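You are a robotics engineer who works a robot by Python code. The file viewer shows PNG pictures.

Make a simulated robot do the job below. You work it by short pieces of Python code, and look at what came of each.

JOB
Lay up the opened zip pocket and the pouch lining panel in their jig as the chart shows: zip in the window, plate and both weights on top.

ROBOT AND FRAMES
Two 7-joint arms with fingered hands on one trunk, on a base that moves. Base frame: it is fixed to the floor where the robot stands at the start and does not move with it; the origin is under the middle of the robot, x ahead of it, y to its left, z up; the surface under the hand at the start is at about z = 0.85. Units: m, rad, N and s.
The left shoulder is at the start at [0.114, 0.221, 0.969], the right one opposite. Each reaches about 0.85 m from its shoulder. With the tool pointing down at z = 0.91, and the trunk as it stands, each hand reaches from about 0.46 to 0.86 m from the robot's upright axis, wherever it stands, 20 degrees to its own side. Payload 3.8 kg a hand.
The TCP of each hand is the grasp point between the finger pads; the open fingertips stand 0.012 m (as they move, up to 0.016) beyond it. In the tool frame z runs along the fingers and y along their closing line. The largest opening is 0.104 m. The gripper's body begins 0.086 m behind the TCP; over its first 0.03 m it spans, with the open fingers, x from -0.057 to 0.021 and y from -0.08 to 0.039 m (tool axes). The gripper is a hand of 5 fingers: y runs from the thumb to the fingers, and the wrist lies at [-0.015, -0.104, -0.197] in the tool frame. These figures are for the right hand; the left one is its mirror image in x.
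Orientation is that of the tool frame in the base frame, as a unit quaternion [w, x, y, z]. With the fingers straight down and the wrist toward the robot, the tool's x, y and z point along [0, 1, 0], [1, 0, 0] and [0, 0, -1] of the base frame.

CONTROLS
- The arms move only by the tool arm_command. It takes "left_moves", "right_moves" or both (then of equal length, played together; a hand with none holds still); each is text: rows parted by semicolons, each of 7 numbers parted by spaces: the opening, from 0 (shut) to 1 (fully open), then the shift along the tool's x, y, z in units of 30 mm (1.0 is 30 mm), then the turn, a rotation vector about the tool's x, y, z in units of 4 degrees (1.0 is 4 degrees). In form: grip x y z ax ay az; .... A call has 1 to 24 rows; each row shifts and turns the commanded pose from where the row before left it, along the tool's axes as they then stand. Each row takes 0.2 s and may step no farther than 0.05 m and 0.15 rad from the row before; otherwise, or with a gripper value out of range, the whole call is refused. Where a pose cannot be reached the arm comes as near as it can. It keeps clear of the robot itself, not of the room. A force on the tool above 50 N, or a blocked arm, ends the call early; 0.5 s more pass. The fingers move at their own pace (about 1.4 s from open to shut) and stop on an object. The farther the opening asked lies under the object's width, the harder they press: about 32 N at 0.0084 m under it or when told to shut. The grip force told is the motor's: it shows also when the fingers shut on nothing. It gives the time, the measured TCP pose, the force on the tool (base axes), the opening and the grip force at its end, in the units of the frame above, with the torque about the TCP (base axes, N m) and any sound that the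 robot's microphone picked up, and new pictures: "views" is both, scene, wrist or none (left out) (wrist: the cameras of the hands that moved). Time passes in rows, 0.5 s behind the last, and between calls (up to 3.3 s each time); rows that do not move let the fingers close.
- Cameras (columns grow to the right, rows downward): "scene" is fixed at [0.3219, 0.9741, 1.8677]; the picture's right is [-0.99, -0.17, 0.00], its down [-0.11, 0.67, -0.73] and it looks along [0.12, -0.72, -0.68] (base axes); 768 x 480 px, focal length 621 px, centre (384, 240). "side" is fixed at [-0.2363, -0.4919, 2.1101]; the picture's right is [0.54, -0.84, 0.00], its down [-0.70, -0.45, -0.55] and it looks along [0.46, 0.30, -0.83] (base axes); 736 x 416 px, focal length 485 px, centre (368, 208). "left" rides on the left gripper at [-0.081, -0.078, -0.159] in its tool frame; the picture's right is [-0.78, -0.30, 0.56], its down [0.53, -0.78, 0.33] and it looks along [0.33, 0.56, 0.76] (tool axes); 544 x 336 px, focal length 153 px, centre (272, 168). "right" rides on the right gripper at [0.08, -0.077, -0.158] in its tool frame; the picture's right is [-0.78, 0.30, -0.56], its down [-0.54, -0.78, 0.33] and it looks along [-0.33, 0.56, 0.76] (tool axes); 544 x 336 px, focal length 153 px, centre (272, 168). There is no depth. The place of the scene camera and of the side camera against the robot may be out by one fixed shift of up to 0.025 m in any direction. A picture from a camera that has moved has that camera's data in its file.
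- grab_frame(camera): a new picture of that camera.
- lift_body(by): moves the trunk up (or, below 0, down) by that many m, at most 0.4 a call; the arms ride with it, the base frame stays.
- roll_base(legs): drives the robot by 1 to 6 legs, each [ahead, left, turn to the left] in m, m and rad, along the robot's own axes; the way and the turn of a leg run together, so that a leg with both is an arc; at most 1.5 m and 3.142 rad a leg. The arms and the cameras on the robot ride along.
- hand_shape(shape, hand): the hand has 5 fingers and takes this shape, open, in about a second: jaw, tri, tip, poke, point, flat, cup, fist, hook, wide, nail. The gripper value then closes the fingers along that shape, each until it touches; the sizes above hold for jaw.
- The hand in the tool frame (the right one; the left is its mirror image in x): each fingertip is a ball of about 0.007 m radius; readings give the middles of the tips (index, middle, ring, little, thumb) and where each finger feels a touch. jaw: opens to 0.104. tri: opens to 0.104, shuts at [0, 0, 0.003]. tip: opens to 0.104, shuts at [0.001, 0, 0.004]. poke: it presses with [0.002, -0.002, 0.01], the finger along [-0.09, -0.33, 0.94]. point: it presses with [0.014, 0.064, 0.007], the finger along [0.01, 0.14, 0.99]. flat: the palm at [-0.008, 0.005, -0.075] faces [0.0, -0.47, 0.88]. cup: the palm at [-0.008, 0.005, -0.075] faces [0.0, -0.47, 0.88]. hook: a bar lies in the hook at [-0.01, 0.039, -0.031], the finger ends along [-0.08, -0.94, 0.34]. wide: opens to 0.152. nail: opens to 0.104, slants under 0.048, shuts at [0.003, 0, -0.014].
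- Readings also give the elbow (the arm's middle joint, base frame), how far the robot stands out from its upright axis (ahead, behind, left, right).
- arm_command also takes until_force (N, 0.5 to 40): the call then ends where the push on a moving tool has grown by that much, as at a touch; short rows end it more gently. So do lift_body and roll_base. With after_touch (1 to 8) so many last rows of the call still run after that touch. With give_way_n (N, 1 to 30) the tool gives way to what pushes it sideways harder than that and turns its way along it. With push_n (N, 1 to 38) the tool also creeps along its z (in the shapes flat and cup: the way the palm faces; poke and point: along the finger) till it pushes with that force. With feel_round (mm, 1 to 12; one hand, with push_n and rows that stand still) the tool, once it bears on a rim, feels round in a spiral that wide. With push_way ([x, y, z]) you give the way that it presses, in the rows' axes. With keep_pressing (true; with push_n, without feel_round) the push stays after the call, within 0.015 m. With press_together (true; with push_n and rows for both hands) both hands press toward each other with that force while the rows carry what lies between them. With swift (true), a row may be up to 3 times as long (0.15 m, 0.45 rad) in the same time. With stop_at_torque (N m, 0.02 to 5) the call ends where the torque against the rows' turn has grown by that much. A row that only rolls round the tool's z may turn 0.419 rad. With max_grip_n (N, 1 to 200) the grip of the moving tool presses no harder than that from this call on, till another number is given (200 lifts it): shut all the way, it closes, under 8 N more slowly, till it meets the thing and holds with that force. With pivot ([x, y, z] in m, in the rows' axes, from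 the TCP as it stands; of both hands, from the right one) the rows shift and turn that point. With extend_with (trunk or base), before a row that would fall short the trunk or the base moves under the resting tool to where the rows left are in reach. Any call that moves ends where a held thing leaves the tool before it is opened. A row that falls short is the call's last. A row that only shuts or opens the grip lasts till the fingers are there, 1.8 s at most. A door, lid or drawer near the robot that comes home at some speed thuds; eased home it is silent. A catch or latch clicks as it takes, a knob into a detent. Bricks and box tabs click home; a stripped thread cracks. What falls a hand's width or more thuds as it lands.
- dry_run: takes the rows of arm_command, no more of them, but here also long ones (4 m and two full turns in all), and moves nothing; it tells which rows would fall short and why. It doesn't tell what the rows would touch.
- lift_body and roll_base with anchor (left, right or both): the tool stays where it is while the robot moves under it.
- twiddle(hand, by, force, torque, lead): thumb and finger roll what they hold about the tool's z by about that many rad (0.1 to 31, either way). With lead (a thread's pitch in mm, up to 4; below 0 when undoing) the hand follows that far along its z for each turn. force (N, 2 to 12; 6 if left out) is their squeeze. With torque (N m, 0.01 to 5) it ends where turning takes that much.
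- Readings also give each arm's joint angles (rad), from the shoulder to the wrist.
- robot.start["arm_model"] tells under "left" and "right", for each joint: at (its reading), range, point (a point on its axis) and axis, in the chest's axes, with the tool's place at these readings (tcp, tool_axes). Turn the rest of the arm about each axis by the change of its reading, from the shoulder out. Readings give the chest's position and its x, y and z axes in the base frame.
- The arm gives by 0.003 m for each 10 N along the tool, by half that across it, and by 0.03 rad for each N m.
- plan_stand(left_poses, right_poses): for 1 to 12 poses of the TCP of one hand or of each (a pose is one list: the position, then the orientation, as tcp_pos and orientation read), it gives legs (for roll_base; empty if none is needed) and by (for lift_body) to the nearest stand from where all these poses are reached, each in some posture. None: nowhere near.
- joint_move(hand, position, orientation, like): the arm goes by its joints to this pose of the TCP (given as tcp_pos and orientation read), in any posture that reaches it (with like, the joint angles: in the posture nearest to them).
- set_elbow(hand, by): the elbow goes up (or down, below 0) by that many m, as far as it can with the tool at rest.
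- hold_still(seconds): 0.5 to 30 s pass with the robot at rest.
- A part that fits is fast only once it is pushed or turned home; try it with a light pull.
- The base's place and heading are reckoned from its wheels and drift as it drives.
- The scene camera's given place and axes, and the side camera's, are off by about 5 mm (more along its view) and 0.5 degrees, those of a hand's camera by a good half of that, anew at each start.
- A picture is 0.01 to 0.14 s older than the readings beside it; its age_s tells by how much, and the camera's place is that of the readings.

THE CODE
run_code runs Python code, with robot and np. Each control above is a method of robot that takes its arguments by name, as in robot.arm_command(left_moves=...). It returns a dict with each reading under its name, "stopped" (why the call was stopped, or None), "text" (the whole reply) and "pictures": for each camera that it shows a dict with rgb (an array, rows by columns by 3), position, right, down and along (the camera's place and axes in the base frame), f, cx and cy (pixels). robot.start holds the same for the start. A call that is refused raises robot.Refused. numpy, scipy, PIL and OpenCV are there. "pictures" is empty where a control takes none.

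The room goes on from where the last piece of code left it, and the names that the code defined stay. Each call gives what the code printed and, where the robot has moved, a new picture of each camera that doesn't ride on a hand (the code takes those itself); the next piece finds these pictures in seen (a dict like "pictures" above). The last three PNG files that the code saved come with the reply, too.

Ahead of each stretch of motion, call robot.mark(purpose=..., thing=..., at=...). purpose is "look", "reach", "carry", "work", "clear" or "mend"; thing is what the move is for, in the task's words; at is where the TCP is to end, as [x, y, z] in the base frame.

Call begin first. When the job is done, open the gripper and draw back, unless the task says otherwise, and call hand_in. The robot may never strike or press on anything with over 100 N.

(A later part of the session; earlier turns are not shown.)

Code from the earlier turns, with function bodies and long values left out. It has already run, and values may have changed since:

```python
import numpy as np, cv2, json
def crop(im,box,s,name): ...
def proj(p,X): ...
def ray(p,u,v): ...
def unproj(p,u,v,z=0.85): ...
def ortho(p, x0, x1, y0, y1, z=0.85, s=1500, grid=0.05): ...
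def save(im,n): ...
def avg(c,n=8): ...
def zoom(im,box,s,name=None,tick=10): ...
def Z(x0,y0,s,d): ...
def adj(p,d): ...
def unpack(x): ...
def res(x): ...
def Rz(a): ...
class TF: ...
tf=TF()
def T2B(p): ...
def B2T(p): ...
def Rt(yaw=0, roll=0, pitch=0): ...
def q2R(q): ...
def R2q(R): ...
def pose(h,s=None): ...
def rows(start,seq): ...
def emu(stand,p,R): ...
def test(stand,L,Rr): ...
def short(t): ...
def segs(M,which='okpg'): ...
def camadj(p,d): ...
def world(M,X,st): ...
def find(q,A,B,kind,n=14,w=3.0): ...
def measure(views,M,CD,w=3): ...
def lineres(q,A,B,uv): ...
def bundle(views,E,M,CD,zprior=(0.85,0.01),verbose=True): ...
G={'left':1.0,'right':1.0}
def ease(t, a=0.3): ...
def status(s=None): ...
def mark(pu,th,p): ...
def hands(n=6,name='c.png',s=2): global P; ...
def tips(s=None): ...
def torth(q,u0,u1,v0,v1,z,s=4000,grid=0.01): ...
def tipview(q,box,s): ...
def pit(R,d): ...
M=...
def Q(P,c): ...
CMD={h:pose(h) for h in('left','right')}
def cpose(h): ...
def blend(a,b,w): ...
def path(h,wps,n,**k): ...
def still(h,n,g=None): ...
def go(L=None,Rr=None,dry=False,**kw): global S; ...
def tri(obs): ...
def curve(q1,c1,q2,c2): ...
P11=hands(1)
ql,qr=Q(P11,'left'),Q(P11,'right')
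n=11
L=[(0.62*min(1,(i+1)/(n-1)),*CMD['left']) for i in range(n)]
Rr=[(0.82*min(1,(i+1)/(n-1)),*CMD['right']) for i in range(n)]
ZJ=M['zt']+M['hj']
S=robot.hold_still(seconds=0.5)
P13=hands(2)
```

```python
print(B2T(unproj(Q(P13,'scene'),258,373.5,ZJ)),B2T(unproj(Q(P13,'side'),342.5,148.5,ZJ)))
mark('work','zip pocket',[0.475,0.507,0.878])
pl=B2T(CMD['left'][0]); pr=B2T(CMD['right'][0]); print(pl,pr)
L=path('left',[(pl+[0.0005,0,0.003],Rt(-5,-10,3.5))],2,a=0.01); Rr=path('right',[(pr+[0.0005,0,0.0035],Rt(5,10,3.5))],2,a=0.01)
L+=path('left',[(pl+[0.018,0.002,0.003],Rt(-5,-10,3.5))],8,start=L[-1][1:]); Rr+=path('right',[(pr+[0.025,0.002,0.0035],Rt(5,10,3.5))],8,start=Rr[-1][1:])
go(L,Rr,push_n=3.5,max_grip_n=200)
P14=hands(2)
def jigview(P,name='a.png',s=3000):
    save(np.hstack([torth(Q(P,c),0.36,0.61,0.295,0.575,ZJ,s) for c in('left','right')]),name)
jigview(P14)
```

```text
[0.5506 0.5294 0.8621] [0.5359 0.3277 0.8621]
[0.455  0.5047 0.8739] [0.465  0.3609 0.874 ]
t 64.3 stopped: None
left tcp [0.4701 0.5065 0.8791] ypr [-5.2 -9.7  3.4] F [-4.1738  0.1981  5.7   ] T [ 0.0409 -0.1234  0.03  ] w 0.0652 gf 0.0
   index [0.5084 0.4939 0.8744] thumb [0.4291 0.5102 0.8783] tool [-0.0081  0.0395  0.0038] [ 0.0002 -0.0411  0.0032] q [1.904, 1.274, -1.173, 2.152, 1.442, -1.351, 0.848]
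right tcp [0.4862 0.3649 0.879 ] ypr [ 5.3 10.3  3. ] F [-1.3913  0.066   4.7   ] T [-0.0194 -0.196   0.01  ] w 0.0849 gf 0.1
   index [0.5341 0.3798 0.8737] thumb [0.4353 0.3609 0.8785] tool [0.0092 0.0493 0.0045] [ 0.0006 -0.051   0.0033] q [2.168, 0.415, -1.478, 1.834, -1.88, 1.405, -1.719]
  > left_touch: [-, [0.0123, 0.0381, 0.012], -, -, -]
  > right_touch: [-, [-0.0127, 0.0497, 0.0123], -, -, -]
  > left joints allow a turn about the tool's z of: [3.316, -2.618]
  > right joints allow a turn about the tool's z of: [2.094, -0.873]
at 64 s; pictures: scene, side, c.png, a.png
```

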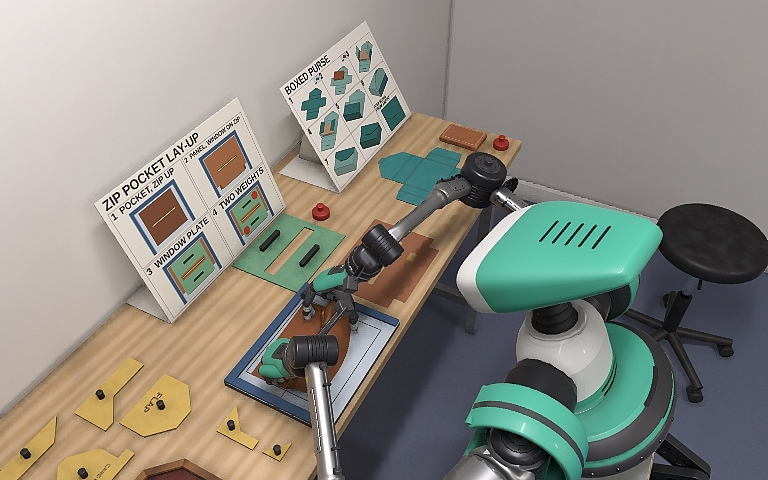

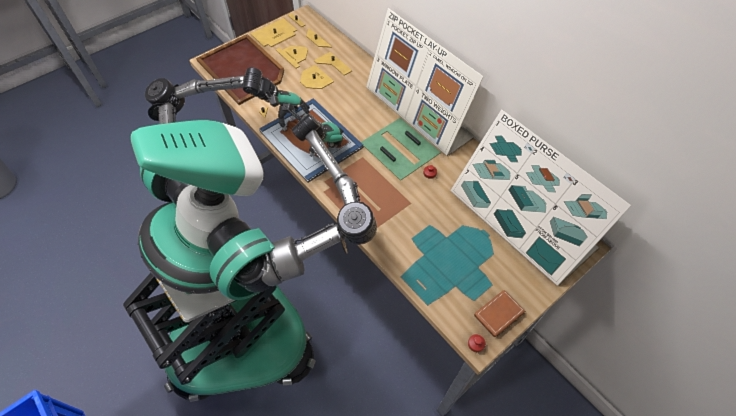

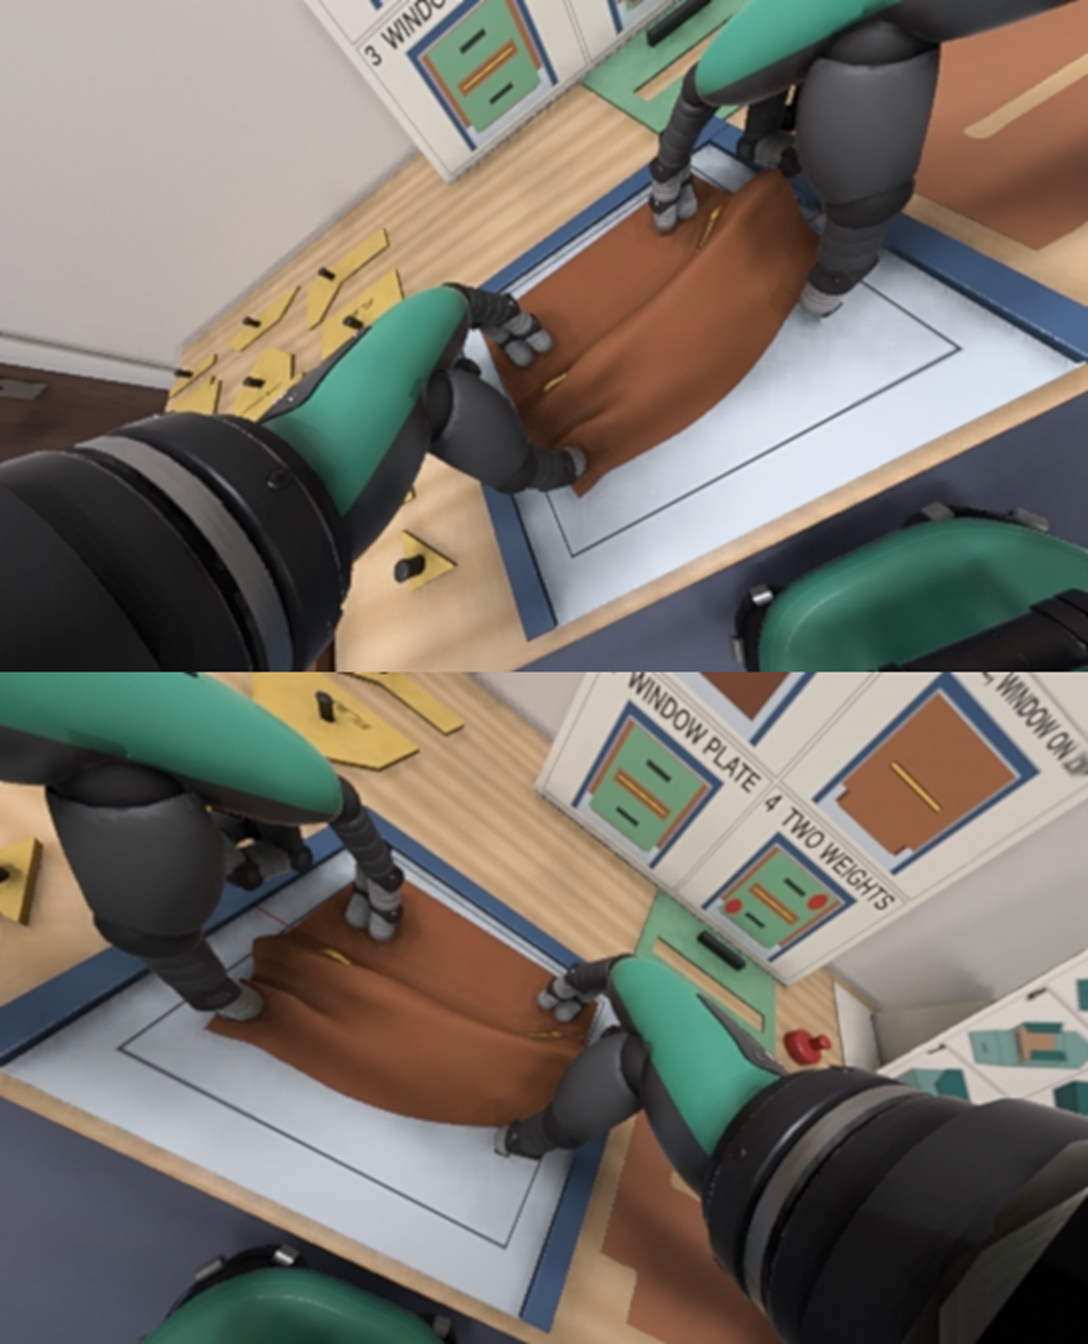

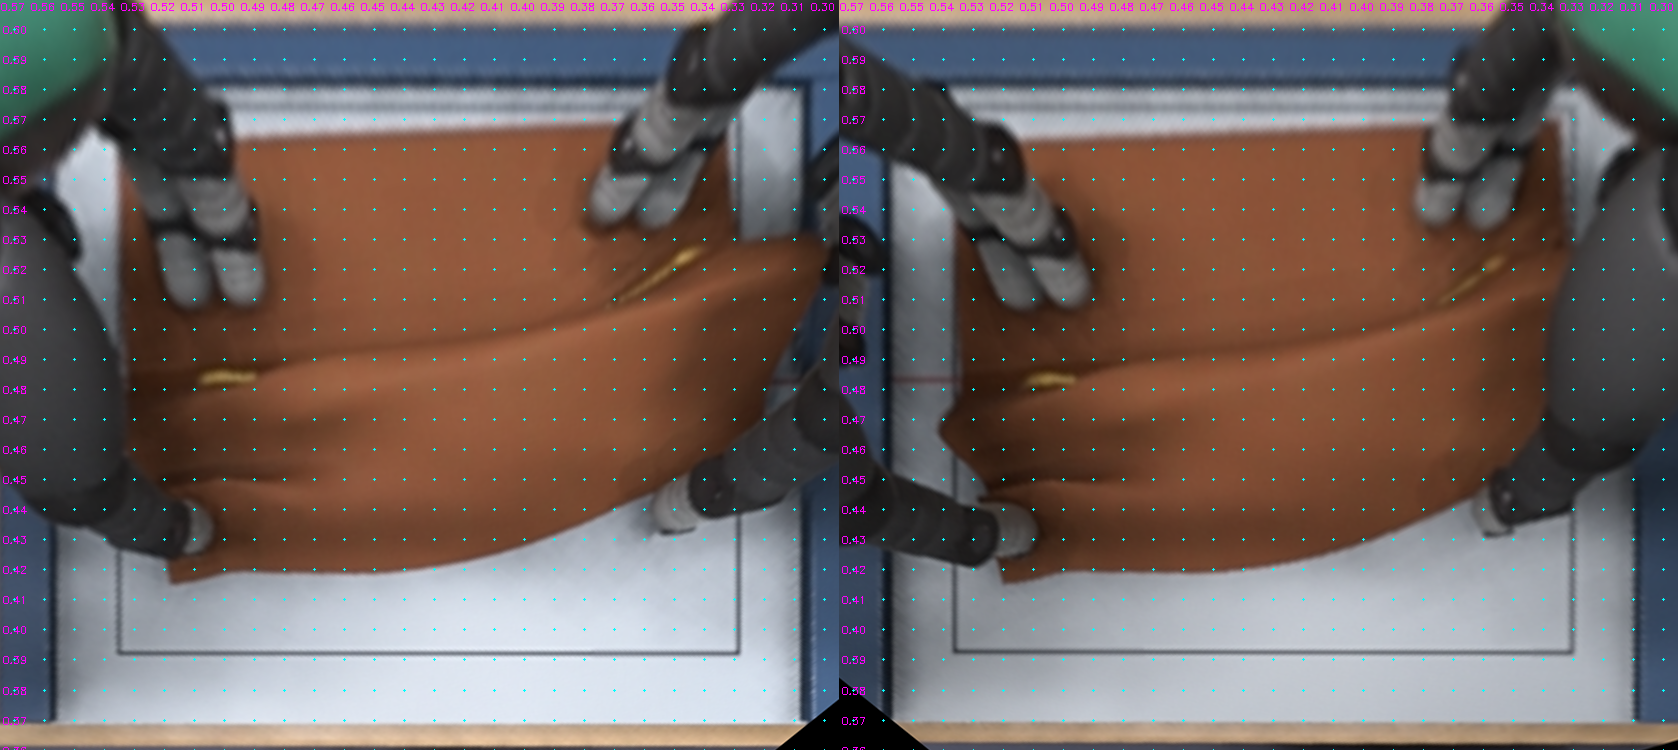

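```python
mark('work','zip pocket',[0.474,0.501,0.876])
RL=Rt(-5,-12,-1.4); RR=Rt(5,12,-1.4)
pl=B2T(CMD['left'][0]); pr=B2T(CMD['right'][0]); print(pl,pr)
L=path('left',[(pl+[-0.002,0,0.009],Rt(-5,-11,4)),([0.474,0.501,0.889],Rt(-5,-12,2)),([0.475,0.501,0.879],RL)],9,g=0.55,gspan=(0.3,0.6))
Rr=path('right',[(pr+[-0.002,0,0.012],Rt(5,11,5)),([0.502,0.363,0.894],Rt(5,12,4)),([0.502,0.363,0.879],RR)],9,g=0.5,gspan=(0.3,0.6))
go(L,Rr)
go(still('left',5),still('right',5),push_n=7)
P15=hands(2); jigview(P15)
```

```text
[0.4731 0.5068 0.8777] [0.49   0.3629 0.8773]
t 66.5 stopped: None
left tcp [0.475  0.5004 0.8782] ypr [ -5.3 -11.8  -1.1] F [ 0.0629 -0.1899 -0.5   ] T [-0.0094  0.0285  0.    ] w 0.0565 gf 0.1
   index [0.5107 0.4869 0.8769] thumb [0.4393 0.5026 0.8742] tool [-0.0096  0.0367  0.004 ] [-0.0003 -0.0358  0.0035] q [1.873, 1.316, -1.162, 2.206, 1.393, -1.258, 0.895]
right tcp [0.5008 0.3636 0.8773] ypr [ 5.3 11.9 -1.7] F [-0.5388 -0.5998 -0.5   ] T [-0.0063 -0.0126  0.    ] w 0.0504 gf 0.0
   index [0.533  0.3761 0.8768] thumb [0.4668 0.3614 0.8734] tool [0.0091 0.0332 0.0034] [ 0.0001 -0.0341  0.003 ] q [2.155, 0.44, -1.494, 1.871, -1.976, 1.36, -1.672]
  > left joints allow a turn about the tool's z of: [3.491, -2.618]
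  > right joints allow a turn about the tool's z of: [2.269, -0.873]
t 68.0 stopped: None
left tcp [0.4758 0.5006 0.8738] ypr [ -5.4 -11.6  -1.5] F [0.034 1.17  7.4  ] T [ 0.0948 -0.0318  0.01  ] w 0.0574 gf 0.1
   index [0.5114 0.4872 0.8727] thumb [0.4393 0.5036 0.8699] tool [-0.0096  0.0367  0.004 ] [ 0.0003 -0.0367  0.003 ] q [1.864, 1.319, -1.166, 2.213, 1.377, -1.248, 0.899]
right tcp [0.5012 0.364  0.8749] ypr [ 5.2 11.9 -1.8] F [ 0.027  -2.3085  6.2   ] T [-0.06    0.0539 -0.01  ] w 0.0523 gf 0.1
   index [0.5335 0.3764 0.8745] thumb [0.4673 0.3618 0.8709] tool [0.0091 0.0332 0.0034] [ 0.0001 -0.0341  0.003 ] q [2.15, 0.438, -1.497, 1.869, -1.984, 1.356, -1.669]
  > left_mean force: [0.62, 1.1, 5.43]
  > left_touch: [-, [0.0133, 0.0353, 0.0117], -, -, [0.0057, -0.0399, 0.0113]]
  > right_mean force: [-0.08, -1.56, 5.45]
  > right_touch: [-, [-0.0124, 0.0314, 0.0121], -, -, [-0.0059, -0.0374, 0.0111]]
  > left joints allow a turn about the tool's z of: [3.491, -2.618]
  > right joints allow a turn about the tool's z of: [2.269, -0.873]
at 68 s; pictures: scene, side, c.png, a.png
```

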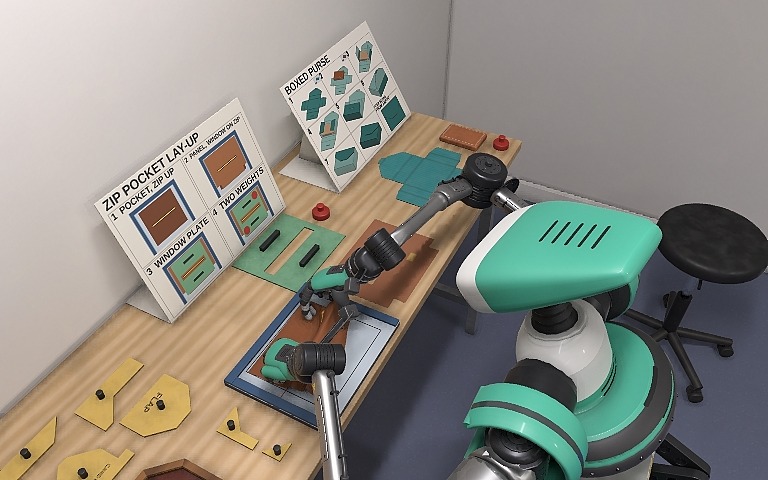

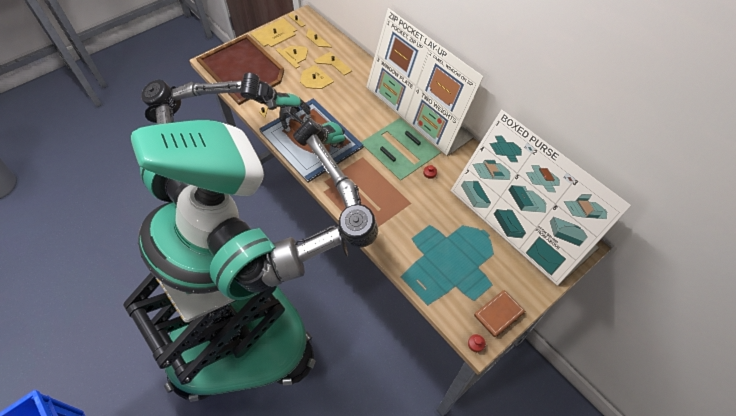

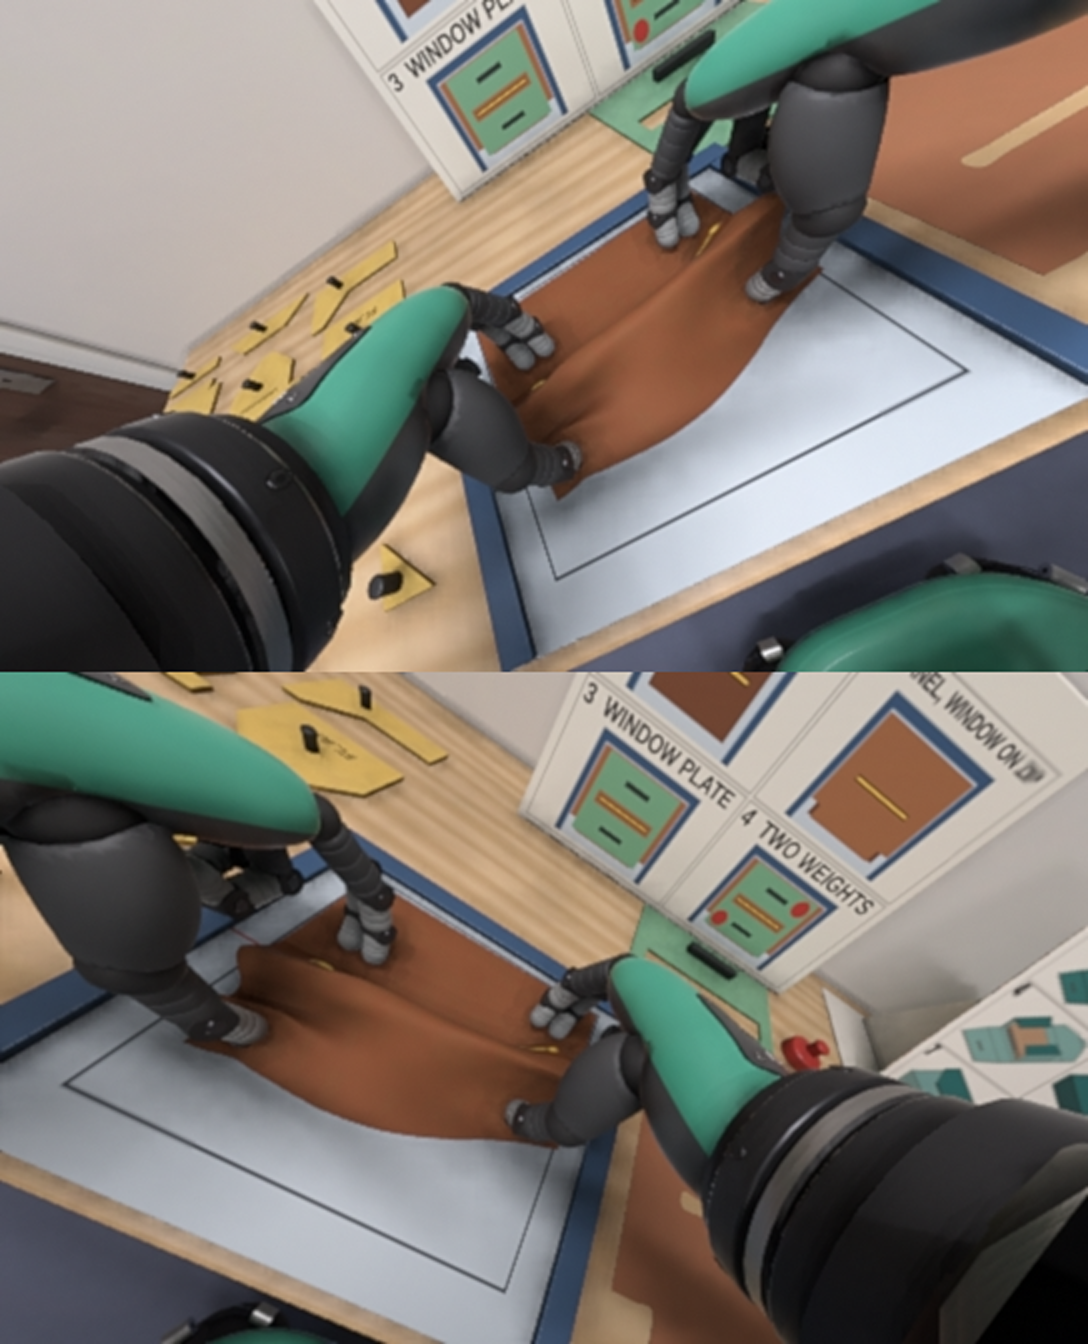

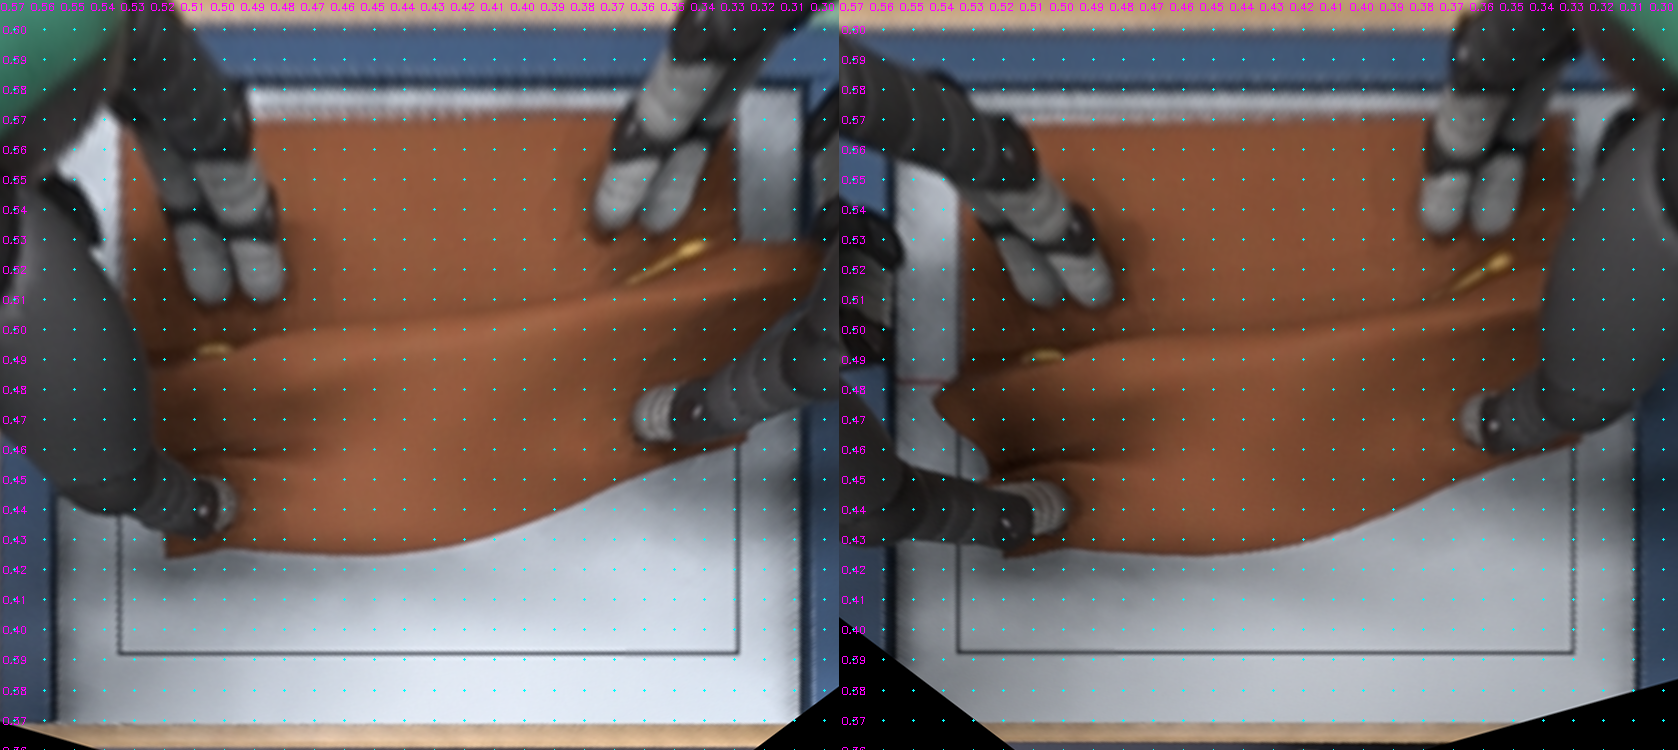

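```python
mark('work','zip pocket',[0.461,0.505,0.874])
pl=B2T(CMD['left'][0]); pr=B2T(CMD['right'][0]); n=10
def dR(R,yaw=0,pitch=0): return Rz(np.radians(yaw))@pit(R,pitch)
L=[(0.55+0.35*t,T2B(pl+t*np.array([-0.014,0.004,0])),dR(CMD['left'][1],-4*t,-0.2*t)) for t in np.arange(1,n+1)/n]
Rr=[(0.5+0.5*t,T2B(pr+t*np.array([-0.0255,0,0])),dR(CMD['right'][1],0,-0.1*t)) for t in np.arange(1,n+1)/n]
L+=[L[-1]]*2; Rr+=[Rr[-1]]*2
go(L,Rr,push_n=7)
P16=hands(2); jigview(P16)
```

```text
t 70.9 stopped: None
left tcp [0.4603 0.5025 0.8731] ypr [ -9.3 -11.8  -2.1] F [-0.5042  0.8864 11.7   ] T [ 0.0697  0.0758 -0.05  ] w 0.0951 gf 11.2
   index [0.5069 0.4862 0.8714] thumb [0.4079 0.5095 0.8673] tool [-0.008   0.0485  0.0052] [-0.0003 -0.053   0.004 ] q [1.845, 1.384, -1.15, 2.251, 1.433, -1.194, 0.817]
right tcp [0.4764 0.3641 0.8727] ypr [ 5.1 11.7 -2.4] F [ 2.5241 -2.8511  5.9   ] T [-0.0322 -0.2845 -0.1   ] w 0.0972 gf 0.1
   index [0.5336 0.3782 0.8741] thumb [0.4175 0.3611 0.8697] tool [0.0091 0.0582 0.0029] [ 0.0016 -0.059   0.0009] q [2.157, 0.452, -1.497, 1.962, -2.002, 1.393, -1.592]
  > left_mean force: [2.25, 0.48, 8.14]
  > left_touch: [-, [0.0122, 0.0594, 0.0108], -, -, [0.0034, -0.0556, 0.0082]]
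  > right_mean force: [0.61, -2.49, 5.66]
  > right_touch: [-, [-0.0131, 0.0655, 0.0113], -, -, -]
  > left joints allow a turn about the tool's z of: [3.491, -2.618]
  > right joints allow a turn about the tool's z of: [5.411, -1.047]
at 72 s; pictures: scene, side, c.png, a.png
```

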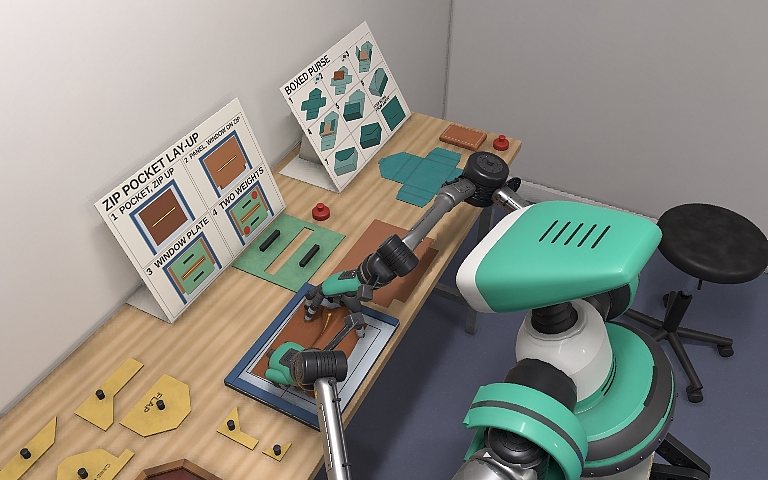

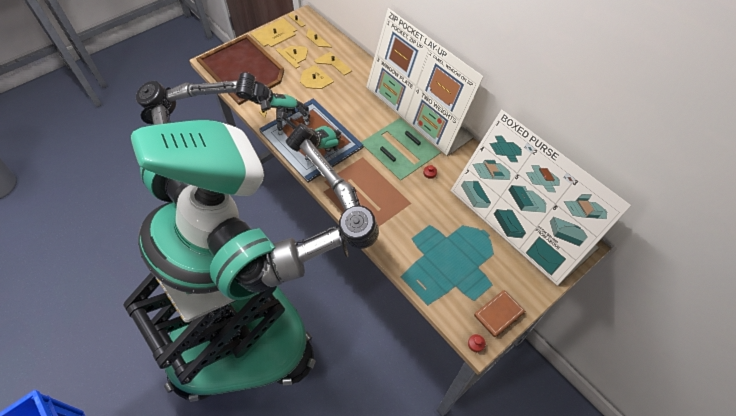

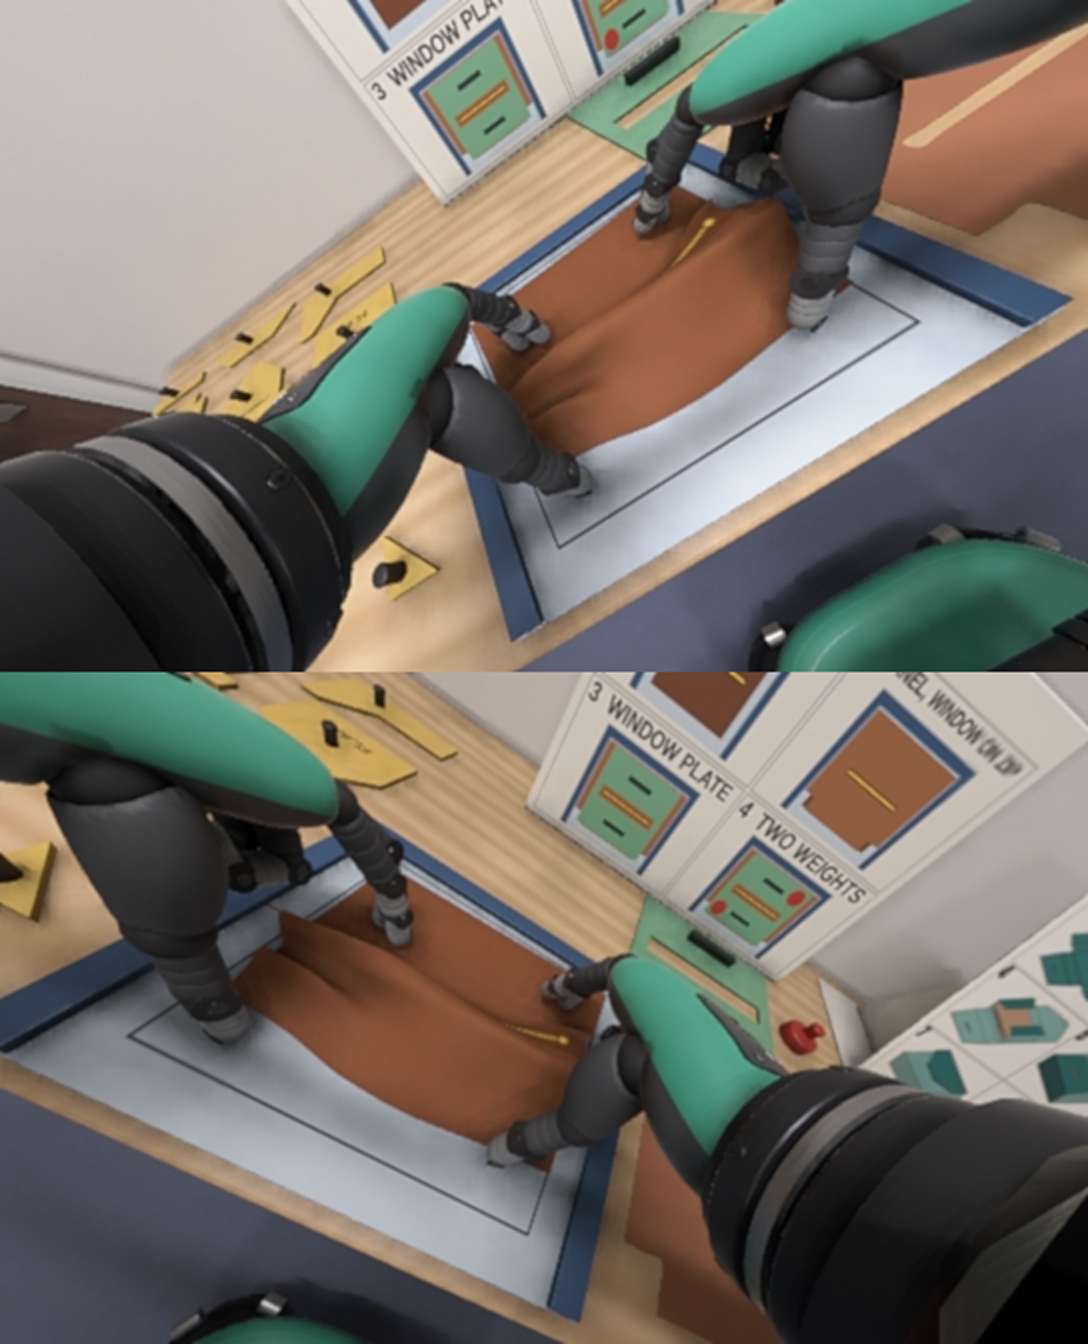

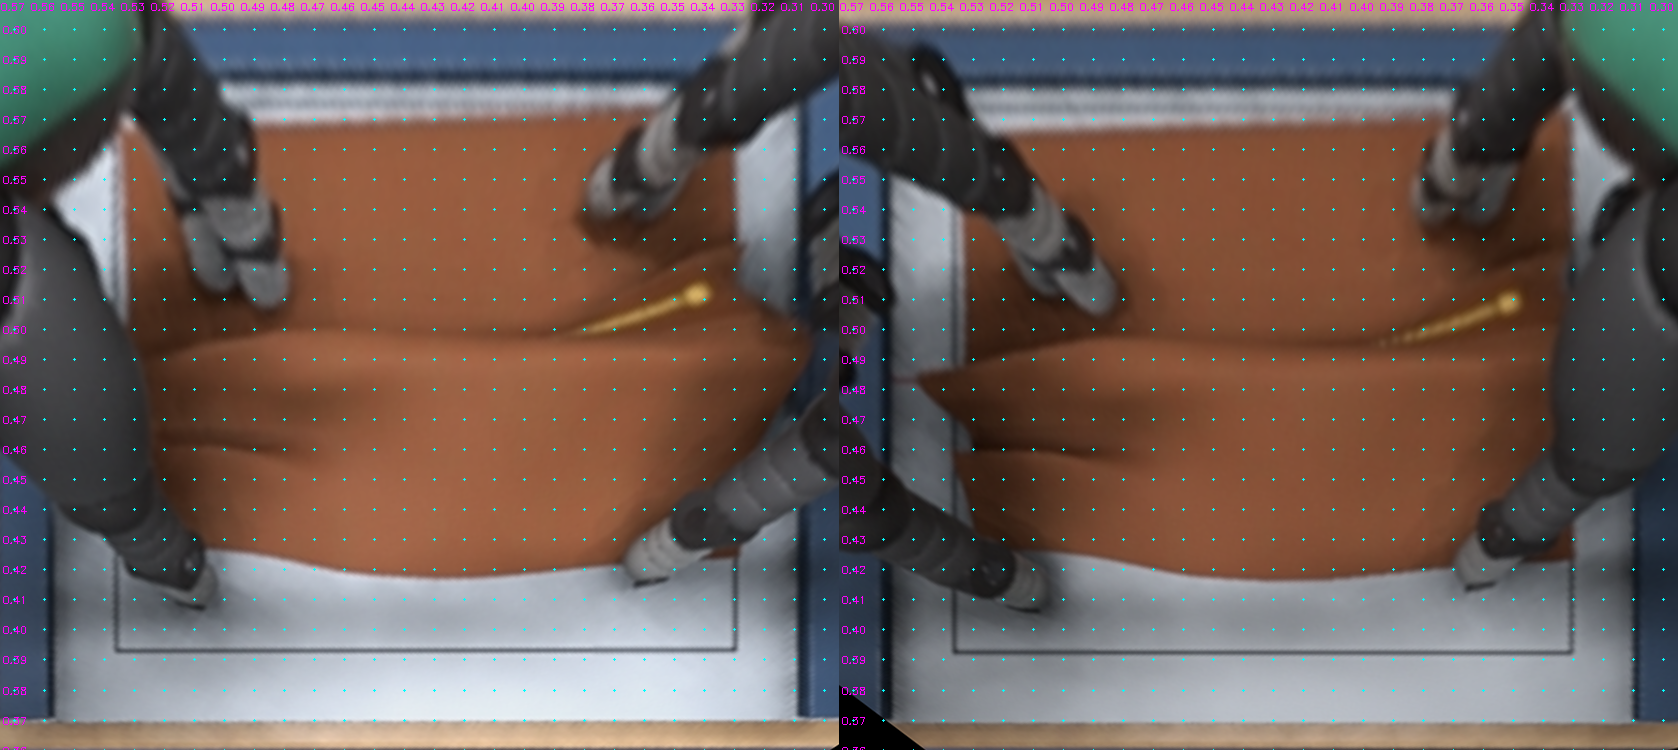

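```python
P16=hands(4)
save(np.vstack([zoom(P16['left']['rgb'],(215,70,465,260),5,tick=20),zoom(P16['right']['rgb'],(70,70,320,260),5,tick=20)]),'c.png')
save(zoom(P16['scene']['rgb'],(235,285,385,425),8,tick=20),'b.png')
save(zoom(P16['side']['rgb'],(255,90,370,190),10,tick=20),'a.png')
```

```text
at 72 s; pictures: c.png, b.png, a.png
```

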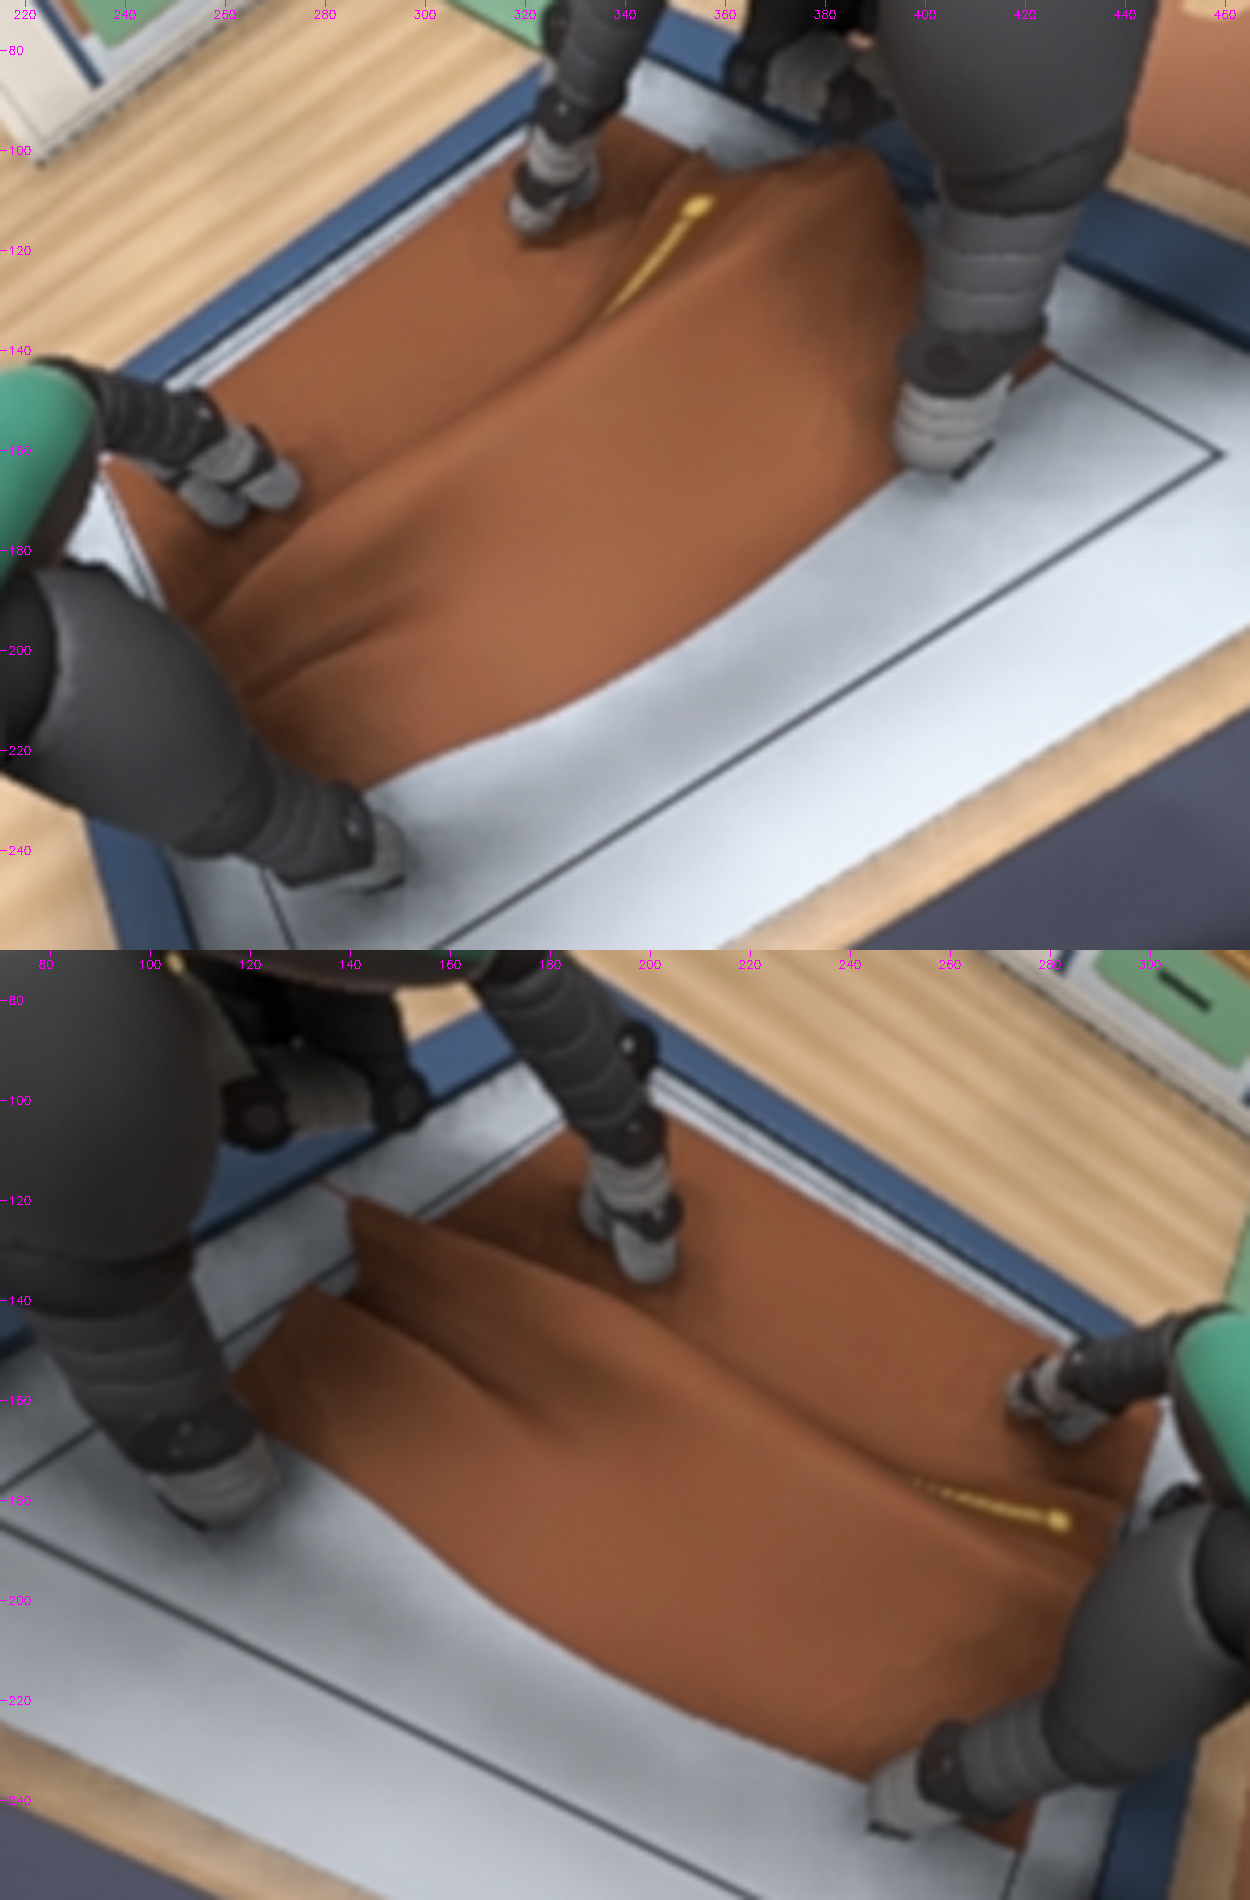

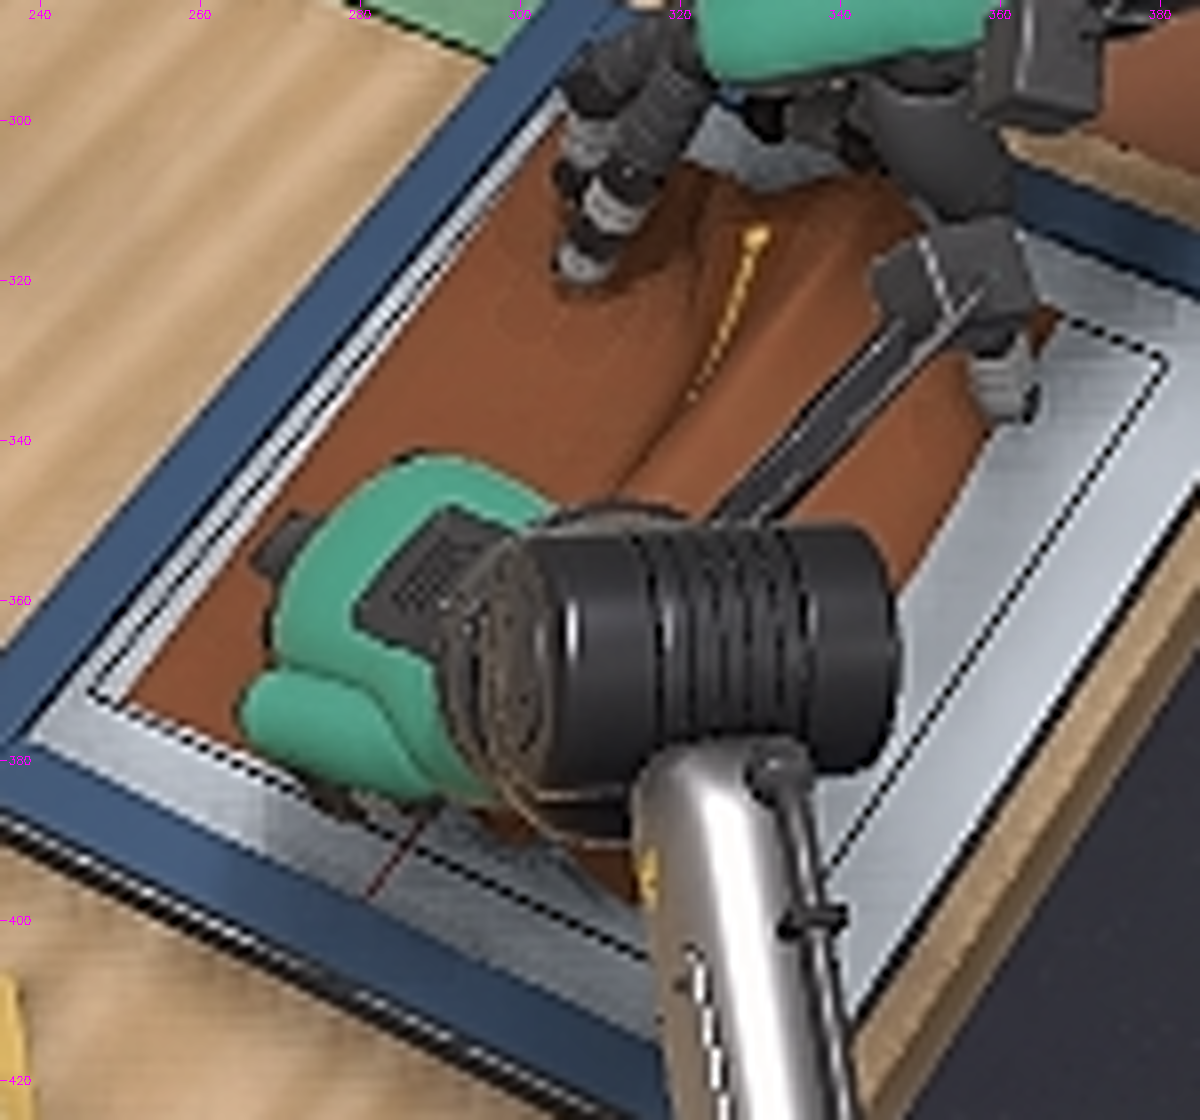

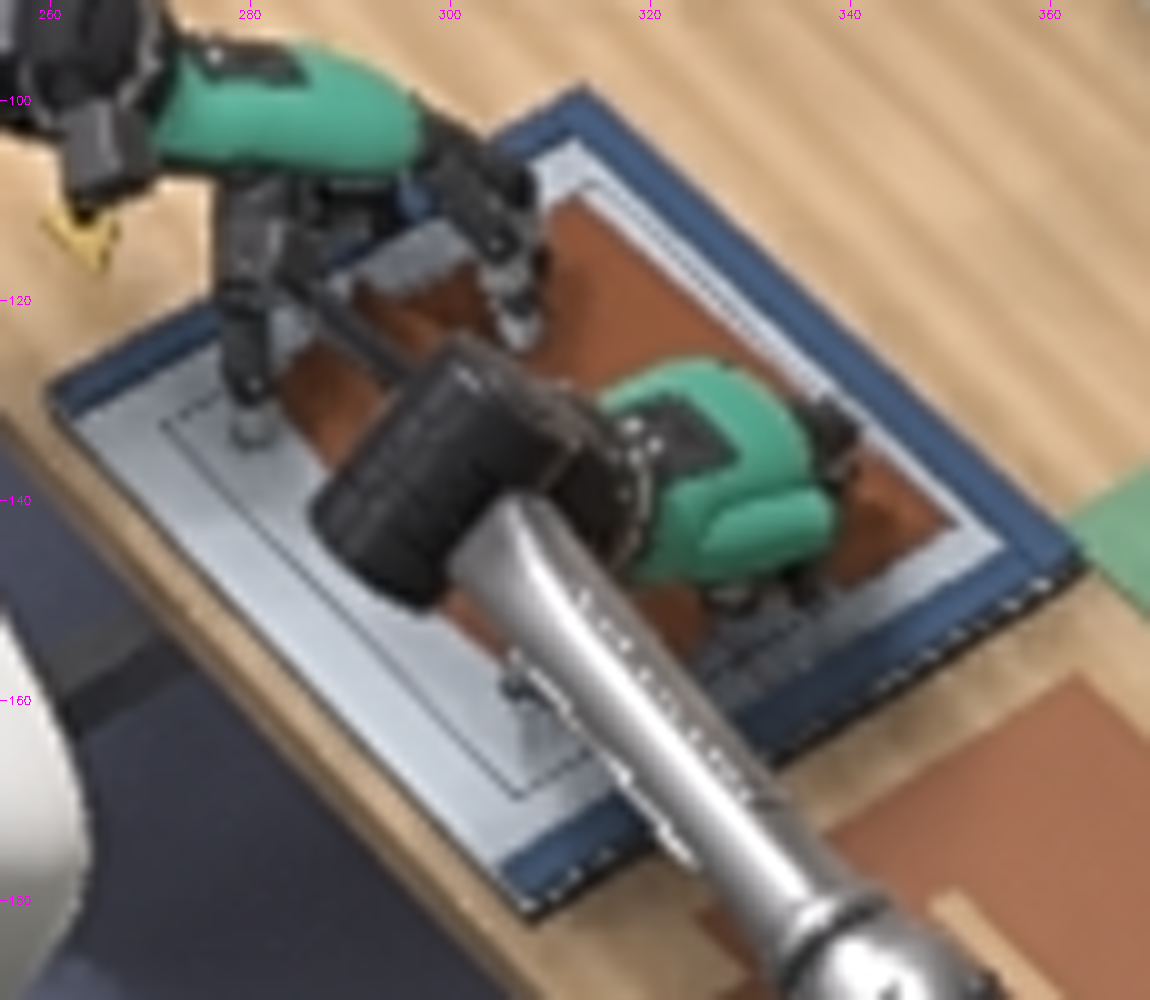

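```python
qs=Q(P16,'scene'); ql,qr=Q(P16,'left'),Q(P16,'right')
print('near edge by scene',[B2T(unproj(qs,*uv,ZJ)) for uv in [(359,338.5),(353,349),(347.5,358)]])
print('table edge',[B2T(unproj(ql,*uv,0.85)) for uv in [(400,257.5),(460,218)]],'jig front',[B2T(unproj(ql,*uv,ZJ)) for uv in [(380,251),(460,196.5)]])
def at(tip,target,R):  # TCP (table frame) that puts a tool point on target
    return np.array(target,float)-Rz(-tf.th)@R@np.array(tip)
FT=np.array([-0.005,0.105,-0.02])
for yaw in(0,20,35,50):
    R=Rt(yaw,0,-5)
    w=[at(FT,[0.452,0.435,0.90],R),at(FT,[0.452,0.435,0.87],R),at(FT,[0.41,0.435,0.87],R)]
    print(yaw,w[1],short(robot.dry_run(right_moves=rows(CMD['right'],[(1,T2B(x),R) for x in w]))['text']))
R=Rt(-40,-3,6)
print(short(robot.dry_run(left_moves=rows(CMD['left'],[(0.3,T2B(at([0,0.024,0.004],[0.548,0.445,z],R)),R) for z in(0.9,0.87)]))['text']))
```

```text
near edge by scene [array([0.4214, 0.3685, 0.8621]), array([0.4192, 0.3964, 0.8621]), array([0.4179, 0.4199, 0.8621])]
table edge [array([0.3554, 0.4289, 0.85  ]), array([0.3575, 0.3667, 0.85  ])] jig front [array([0.367 , 0.4407, 0.8621]), array([0.3706, 0.3579, 0.8621])]
0 [0.3491 0.44   0.8409] every row is in reach
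20 [0.3536 0.4045 0.8409] every row is in reach
35 [0.3649 0.3801 0.8409] every row is in reach
50 [0.3821 0.3594 0.8409] every row is in reach
every row is in reach
at 72 s; pictures: scene, side
```

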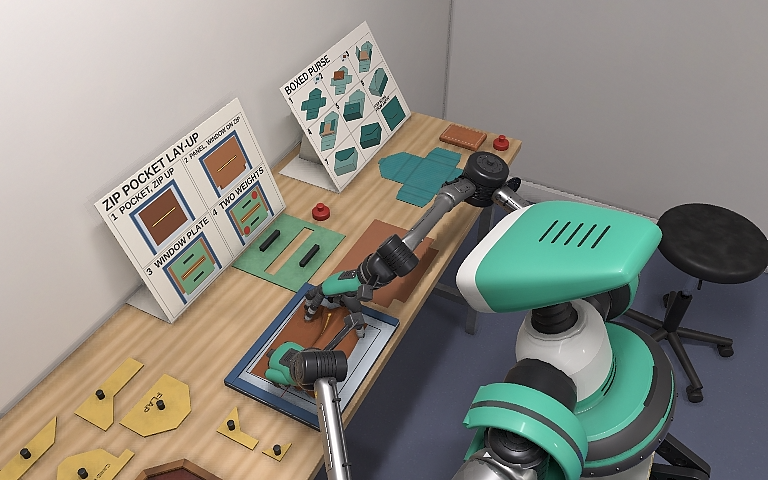

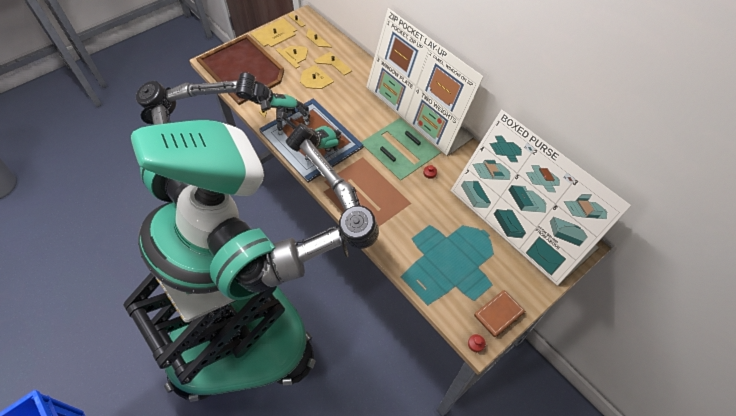

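```python
mark('mend','zip pocket',[0.365,0.385,0.845])
pl=B2T(CMD['left'][0]); pr=B2T(CMD['right'][0])
RL=Rt(-40,-3,6); RR=Rt(35,0,-5)
lt=at([0,0.024,0.004],[0.549,0.447,0.876],RL)
L=path('left',[(pl+[0,0.002,0.02],Rt(-12,-11,-1)),(pl+[0.03,-0.012,0.036],Rt(-25,-8,3)),(lt+[0,0,0.018],Rt(-38,-4,6)),(lt,RL)],15,g=0.3,gspan=(0.35,0.7))
Rr=path('right',[(pr+[-0.002,0,0.02],Rt(7,11,-2)),(pr+[-0.04,-0.002,0.04],Rt(20,7,-3)),([0.365,0.385,0.90],RR)],15,g=1.0)
go(L,Rr)
S=robot.hand_shape(shape='flat',hand='right'); G['right']=1.0
status(); print(S['right_fingertips'])
P17=hands(2); jigview(P17)
```

```text
t 74.9 stopped: None
left tcp [0.5323 0.4622 0.8805] ypr [-40.1  -2.8   6.3] F [ 1.2636 -0.635   0.6   ] T [0.0158 0.0158 0.01  ] w 0.0311 gf 0.0
   index [0.544  0.4408 0.8749] thumb [0.514  0.4788 0.88  ] tool [-0.0085  0.0233  0.0035] [ 0.0009 -0.0245  0.0031] q [1.895, 0.929, -1.169, 1.745, 1.587, -1.391, 0.126]
right tcp [0.3639 0.3852 0.8987] ypr [34.9 -0.2 -5. ] F [0.1591 0.474  0.9   ] T [0.0032 0.0221 0.01  ] w 0.1033 gf 0.1
   index [0.4064 0.426  0.9008] thumb [0.3146 0.3514 0.8924] tool [0.0091 0.0582 0.0029] [ 0.0005 -0.0601  0.0011] q [2.231, 0.435, -1.405, 2.203, -1.881, 1.382, -1.902]
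  > left joints allow a turn about the tool's z of: [1.571, -2.793]
  > right joints allow a turn about the tool's z of: [0.524, -0.698]
t 75.8 stopped: None
left tcp [0.5322 0.4624 0.8806] ypr [-40.1  -2.8   6.3] F [ 0.0314 -0.0949  0.4   ] T [0.   0.   0.02] w 0.0312 gf 0.0
   index [0.544 0.441 0.875] thumb [0.515  0.4768 0.8805] tool [-0.0085  0.0233  0.0035] [-0.0001 -0.0223  0.0026] q [1.895, 0.93, -1.169, 1.747, 1.587, -1.391, 0.126]
right tcp [0.3641 0.3853 0.8987] ypr [34.8 -0.  -4.7] F [ 1.0744 -0.3816  0.1   ] T [ 0.0031 -0.0095  0.03  ] w 0.0 gf 0.2
   index [0.4335 0.4481 0.9299] thumb [0.3756 0.4523 0.9476] tool [ 0.012   0.0951 -0.0234] [ 0.0485  0.0516 -0.0448] q [2.231, 0.435, -1.405, 2.201, -1.88, 1.381, -1.904]
[[0.012, 0.0951, -0.0234], [-0.0114, 0.1021, -0.0158], [-0.0341, 0.0929, -0.0186], [-0.0556, 0.0664, -0.0276], [0.0485, 0.0516, -0.0448]]
at 76 s; pictures: scene, side, c.png, a.png
```

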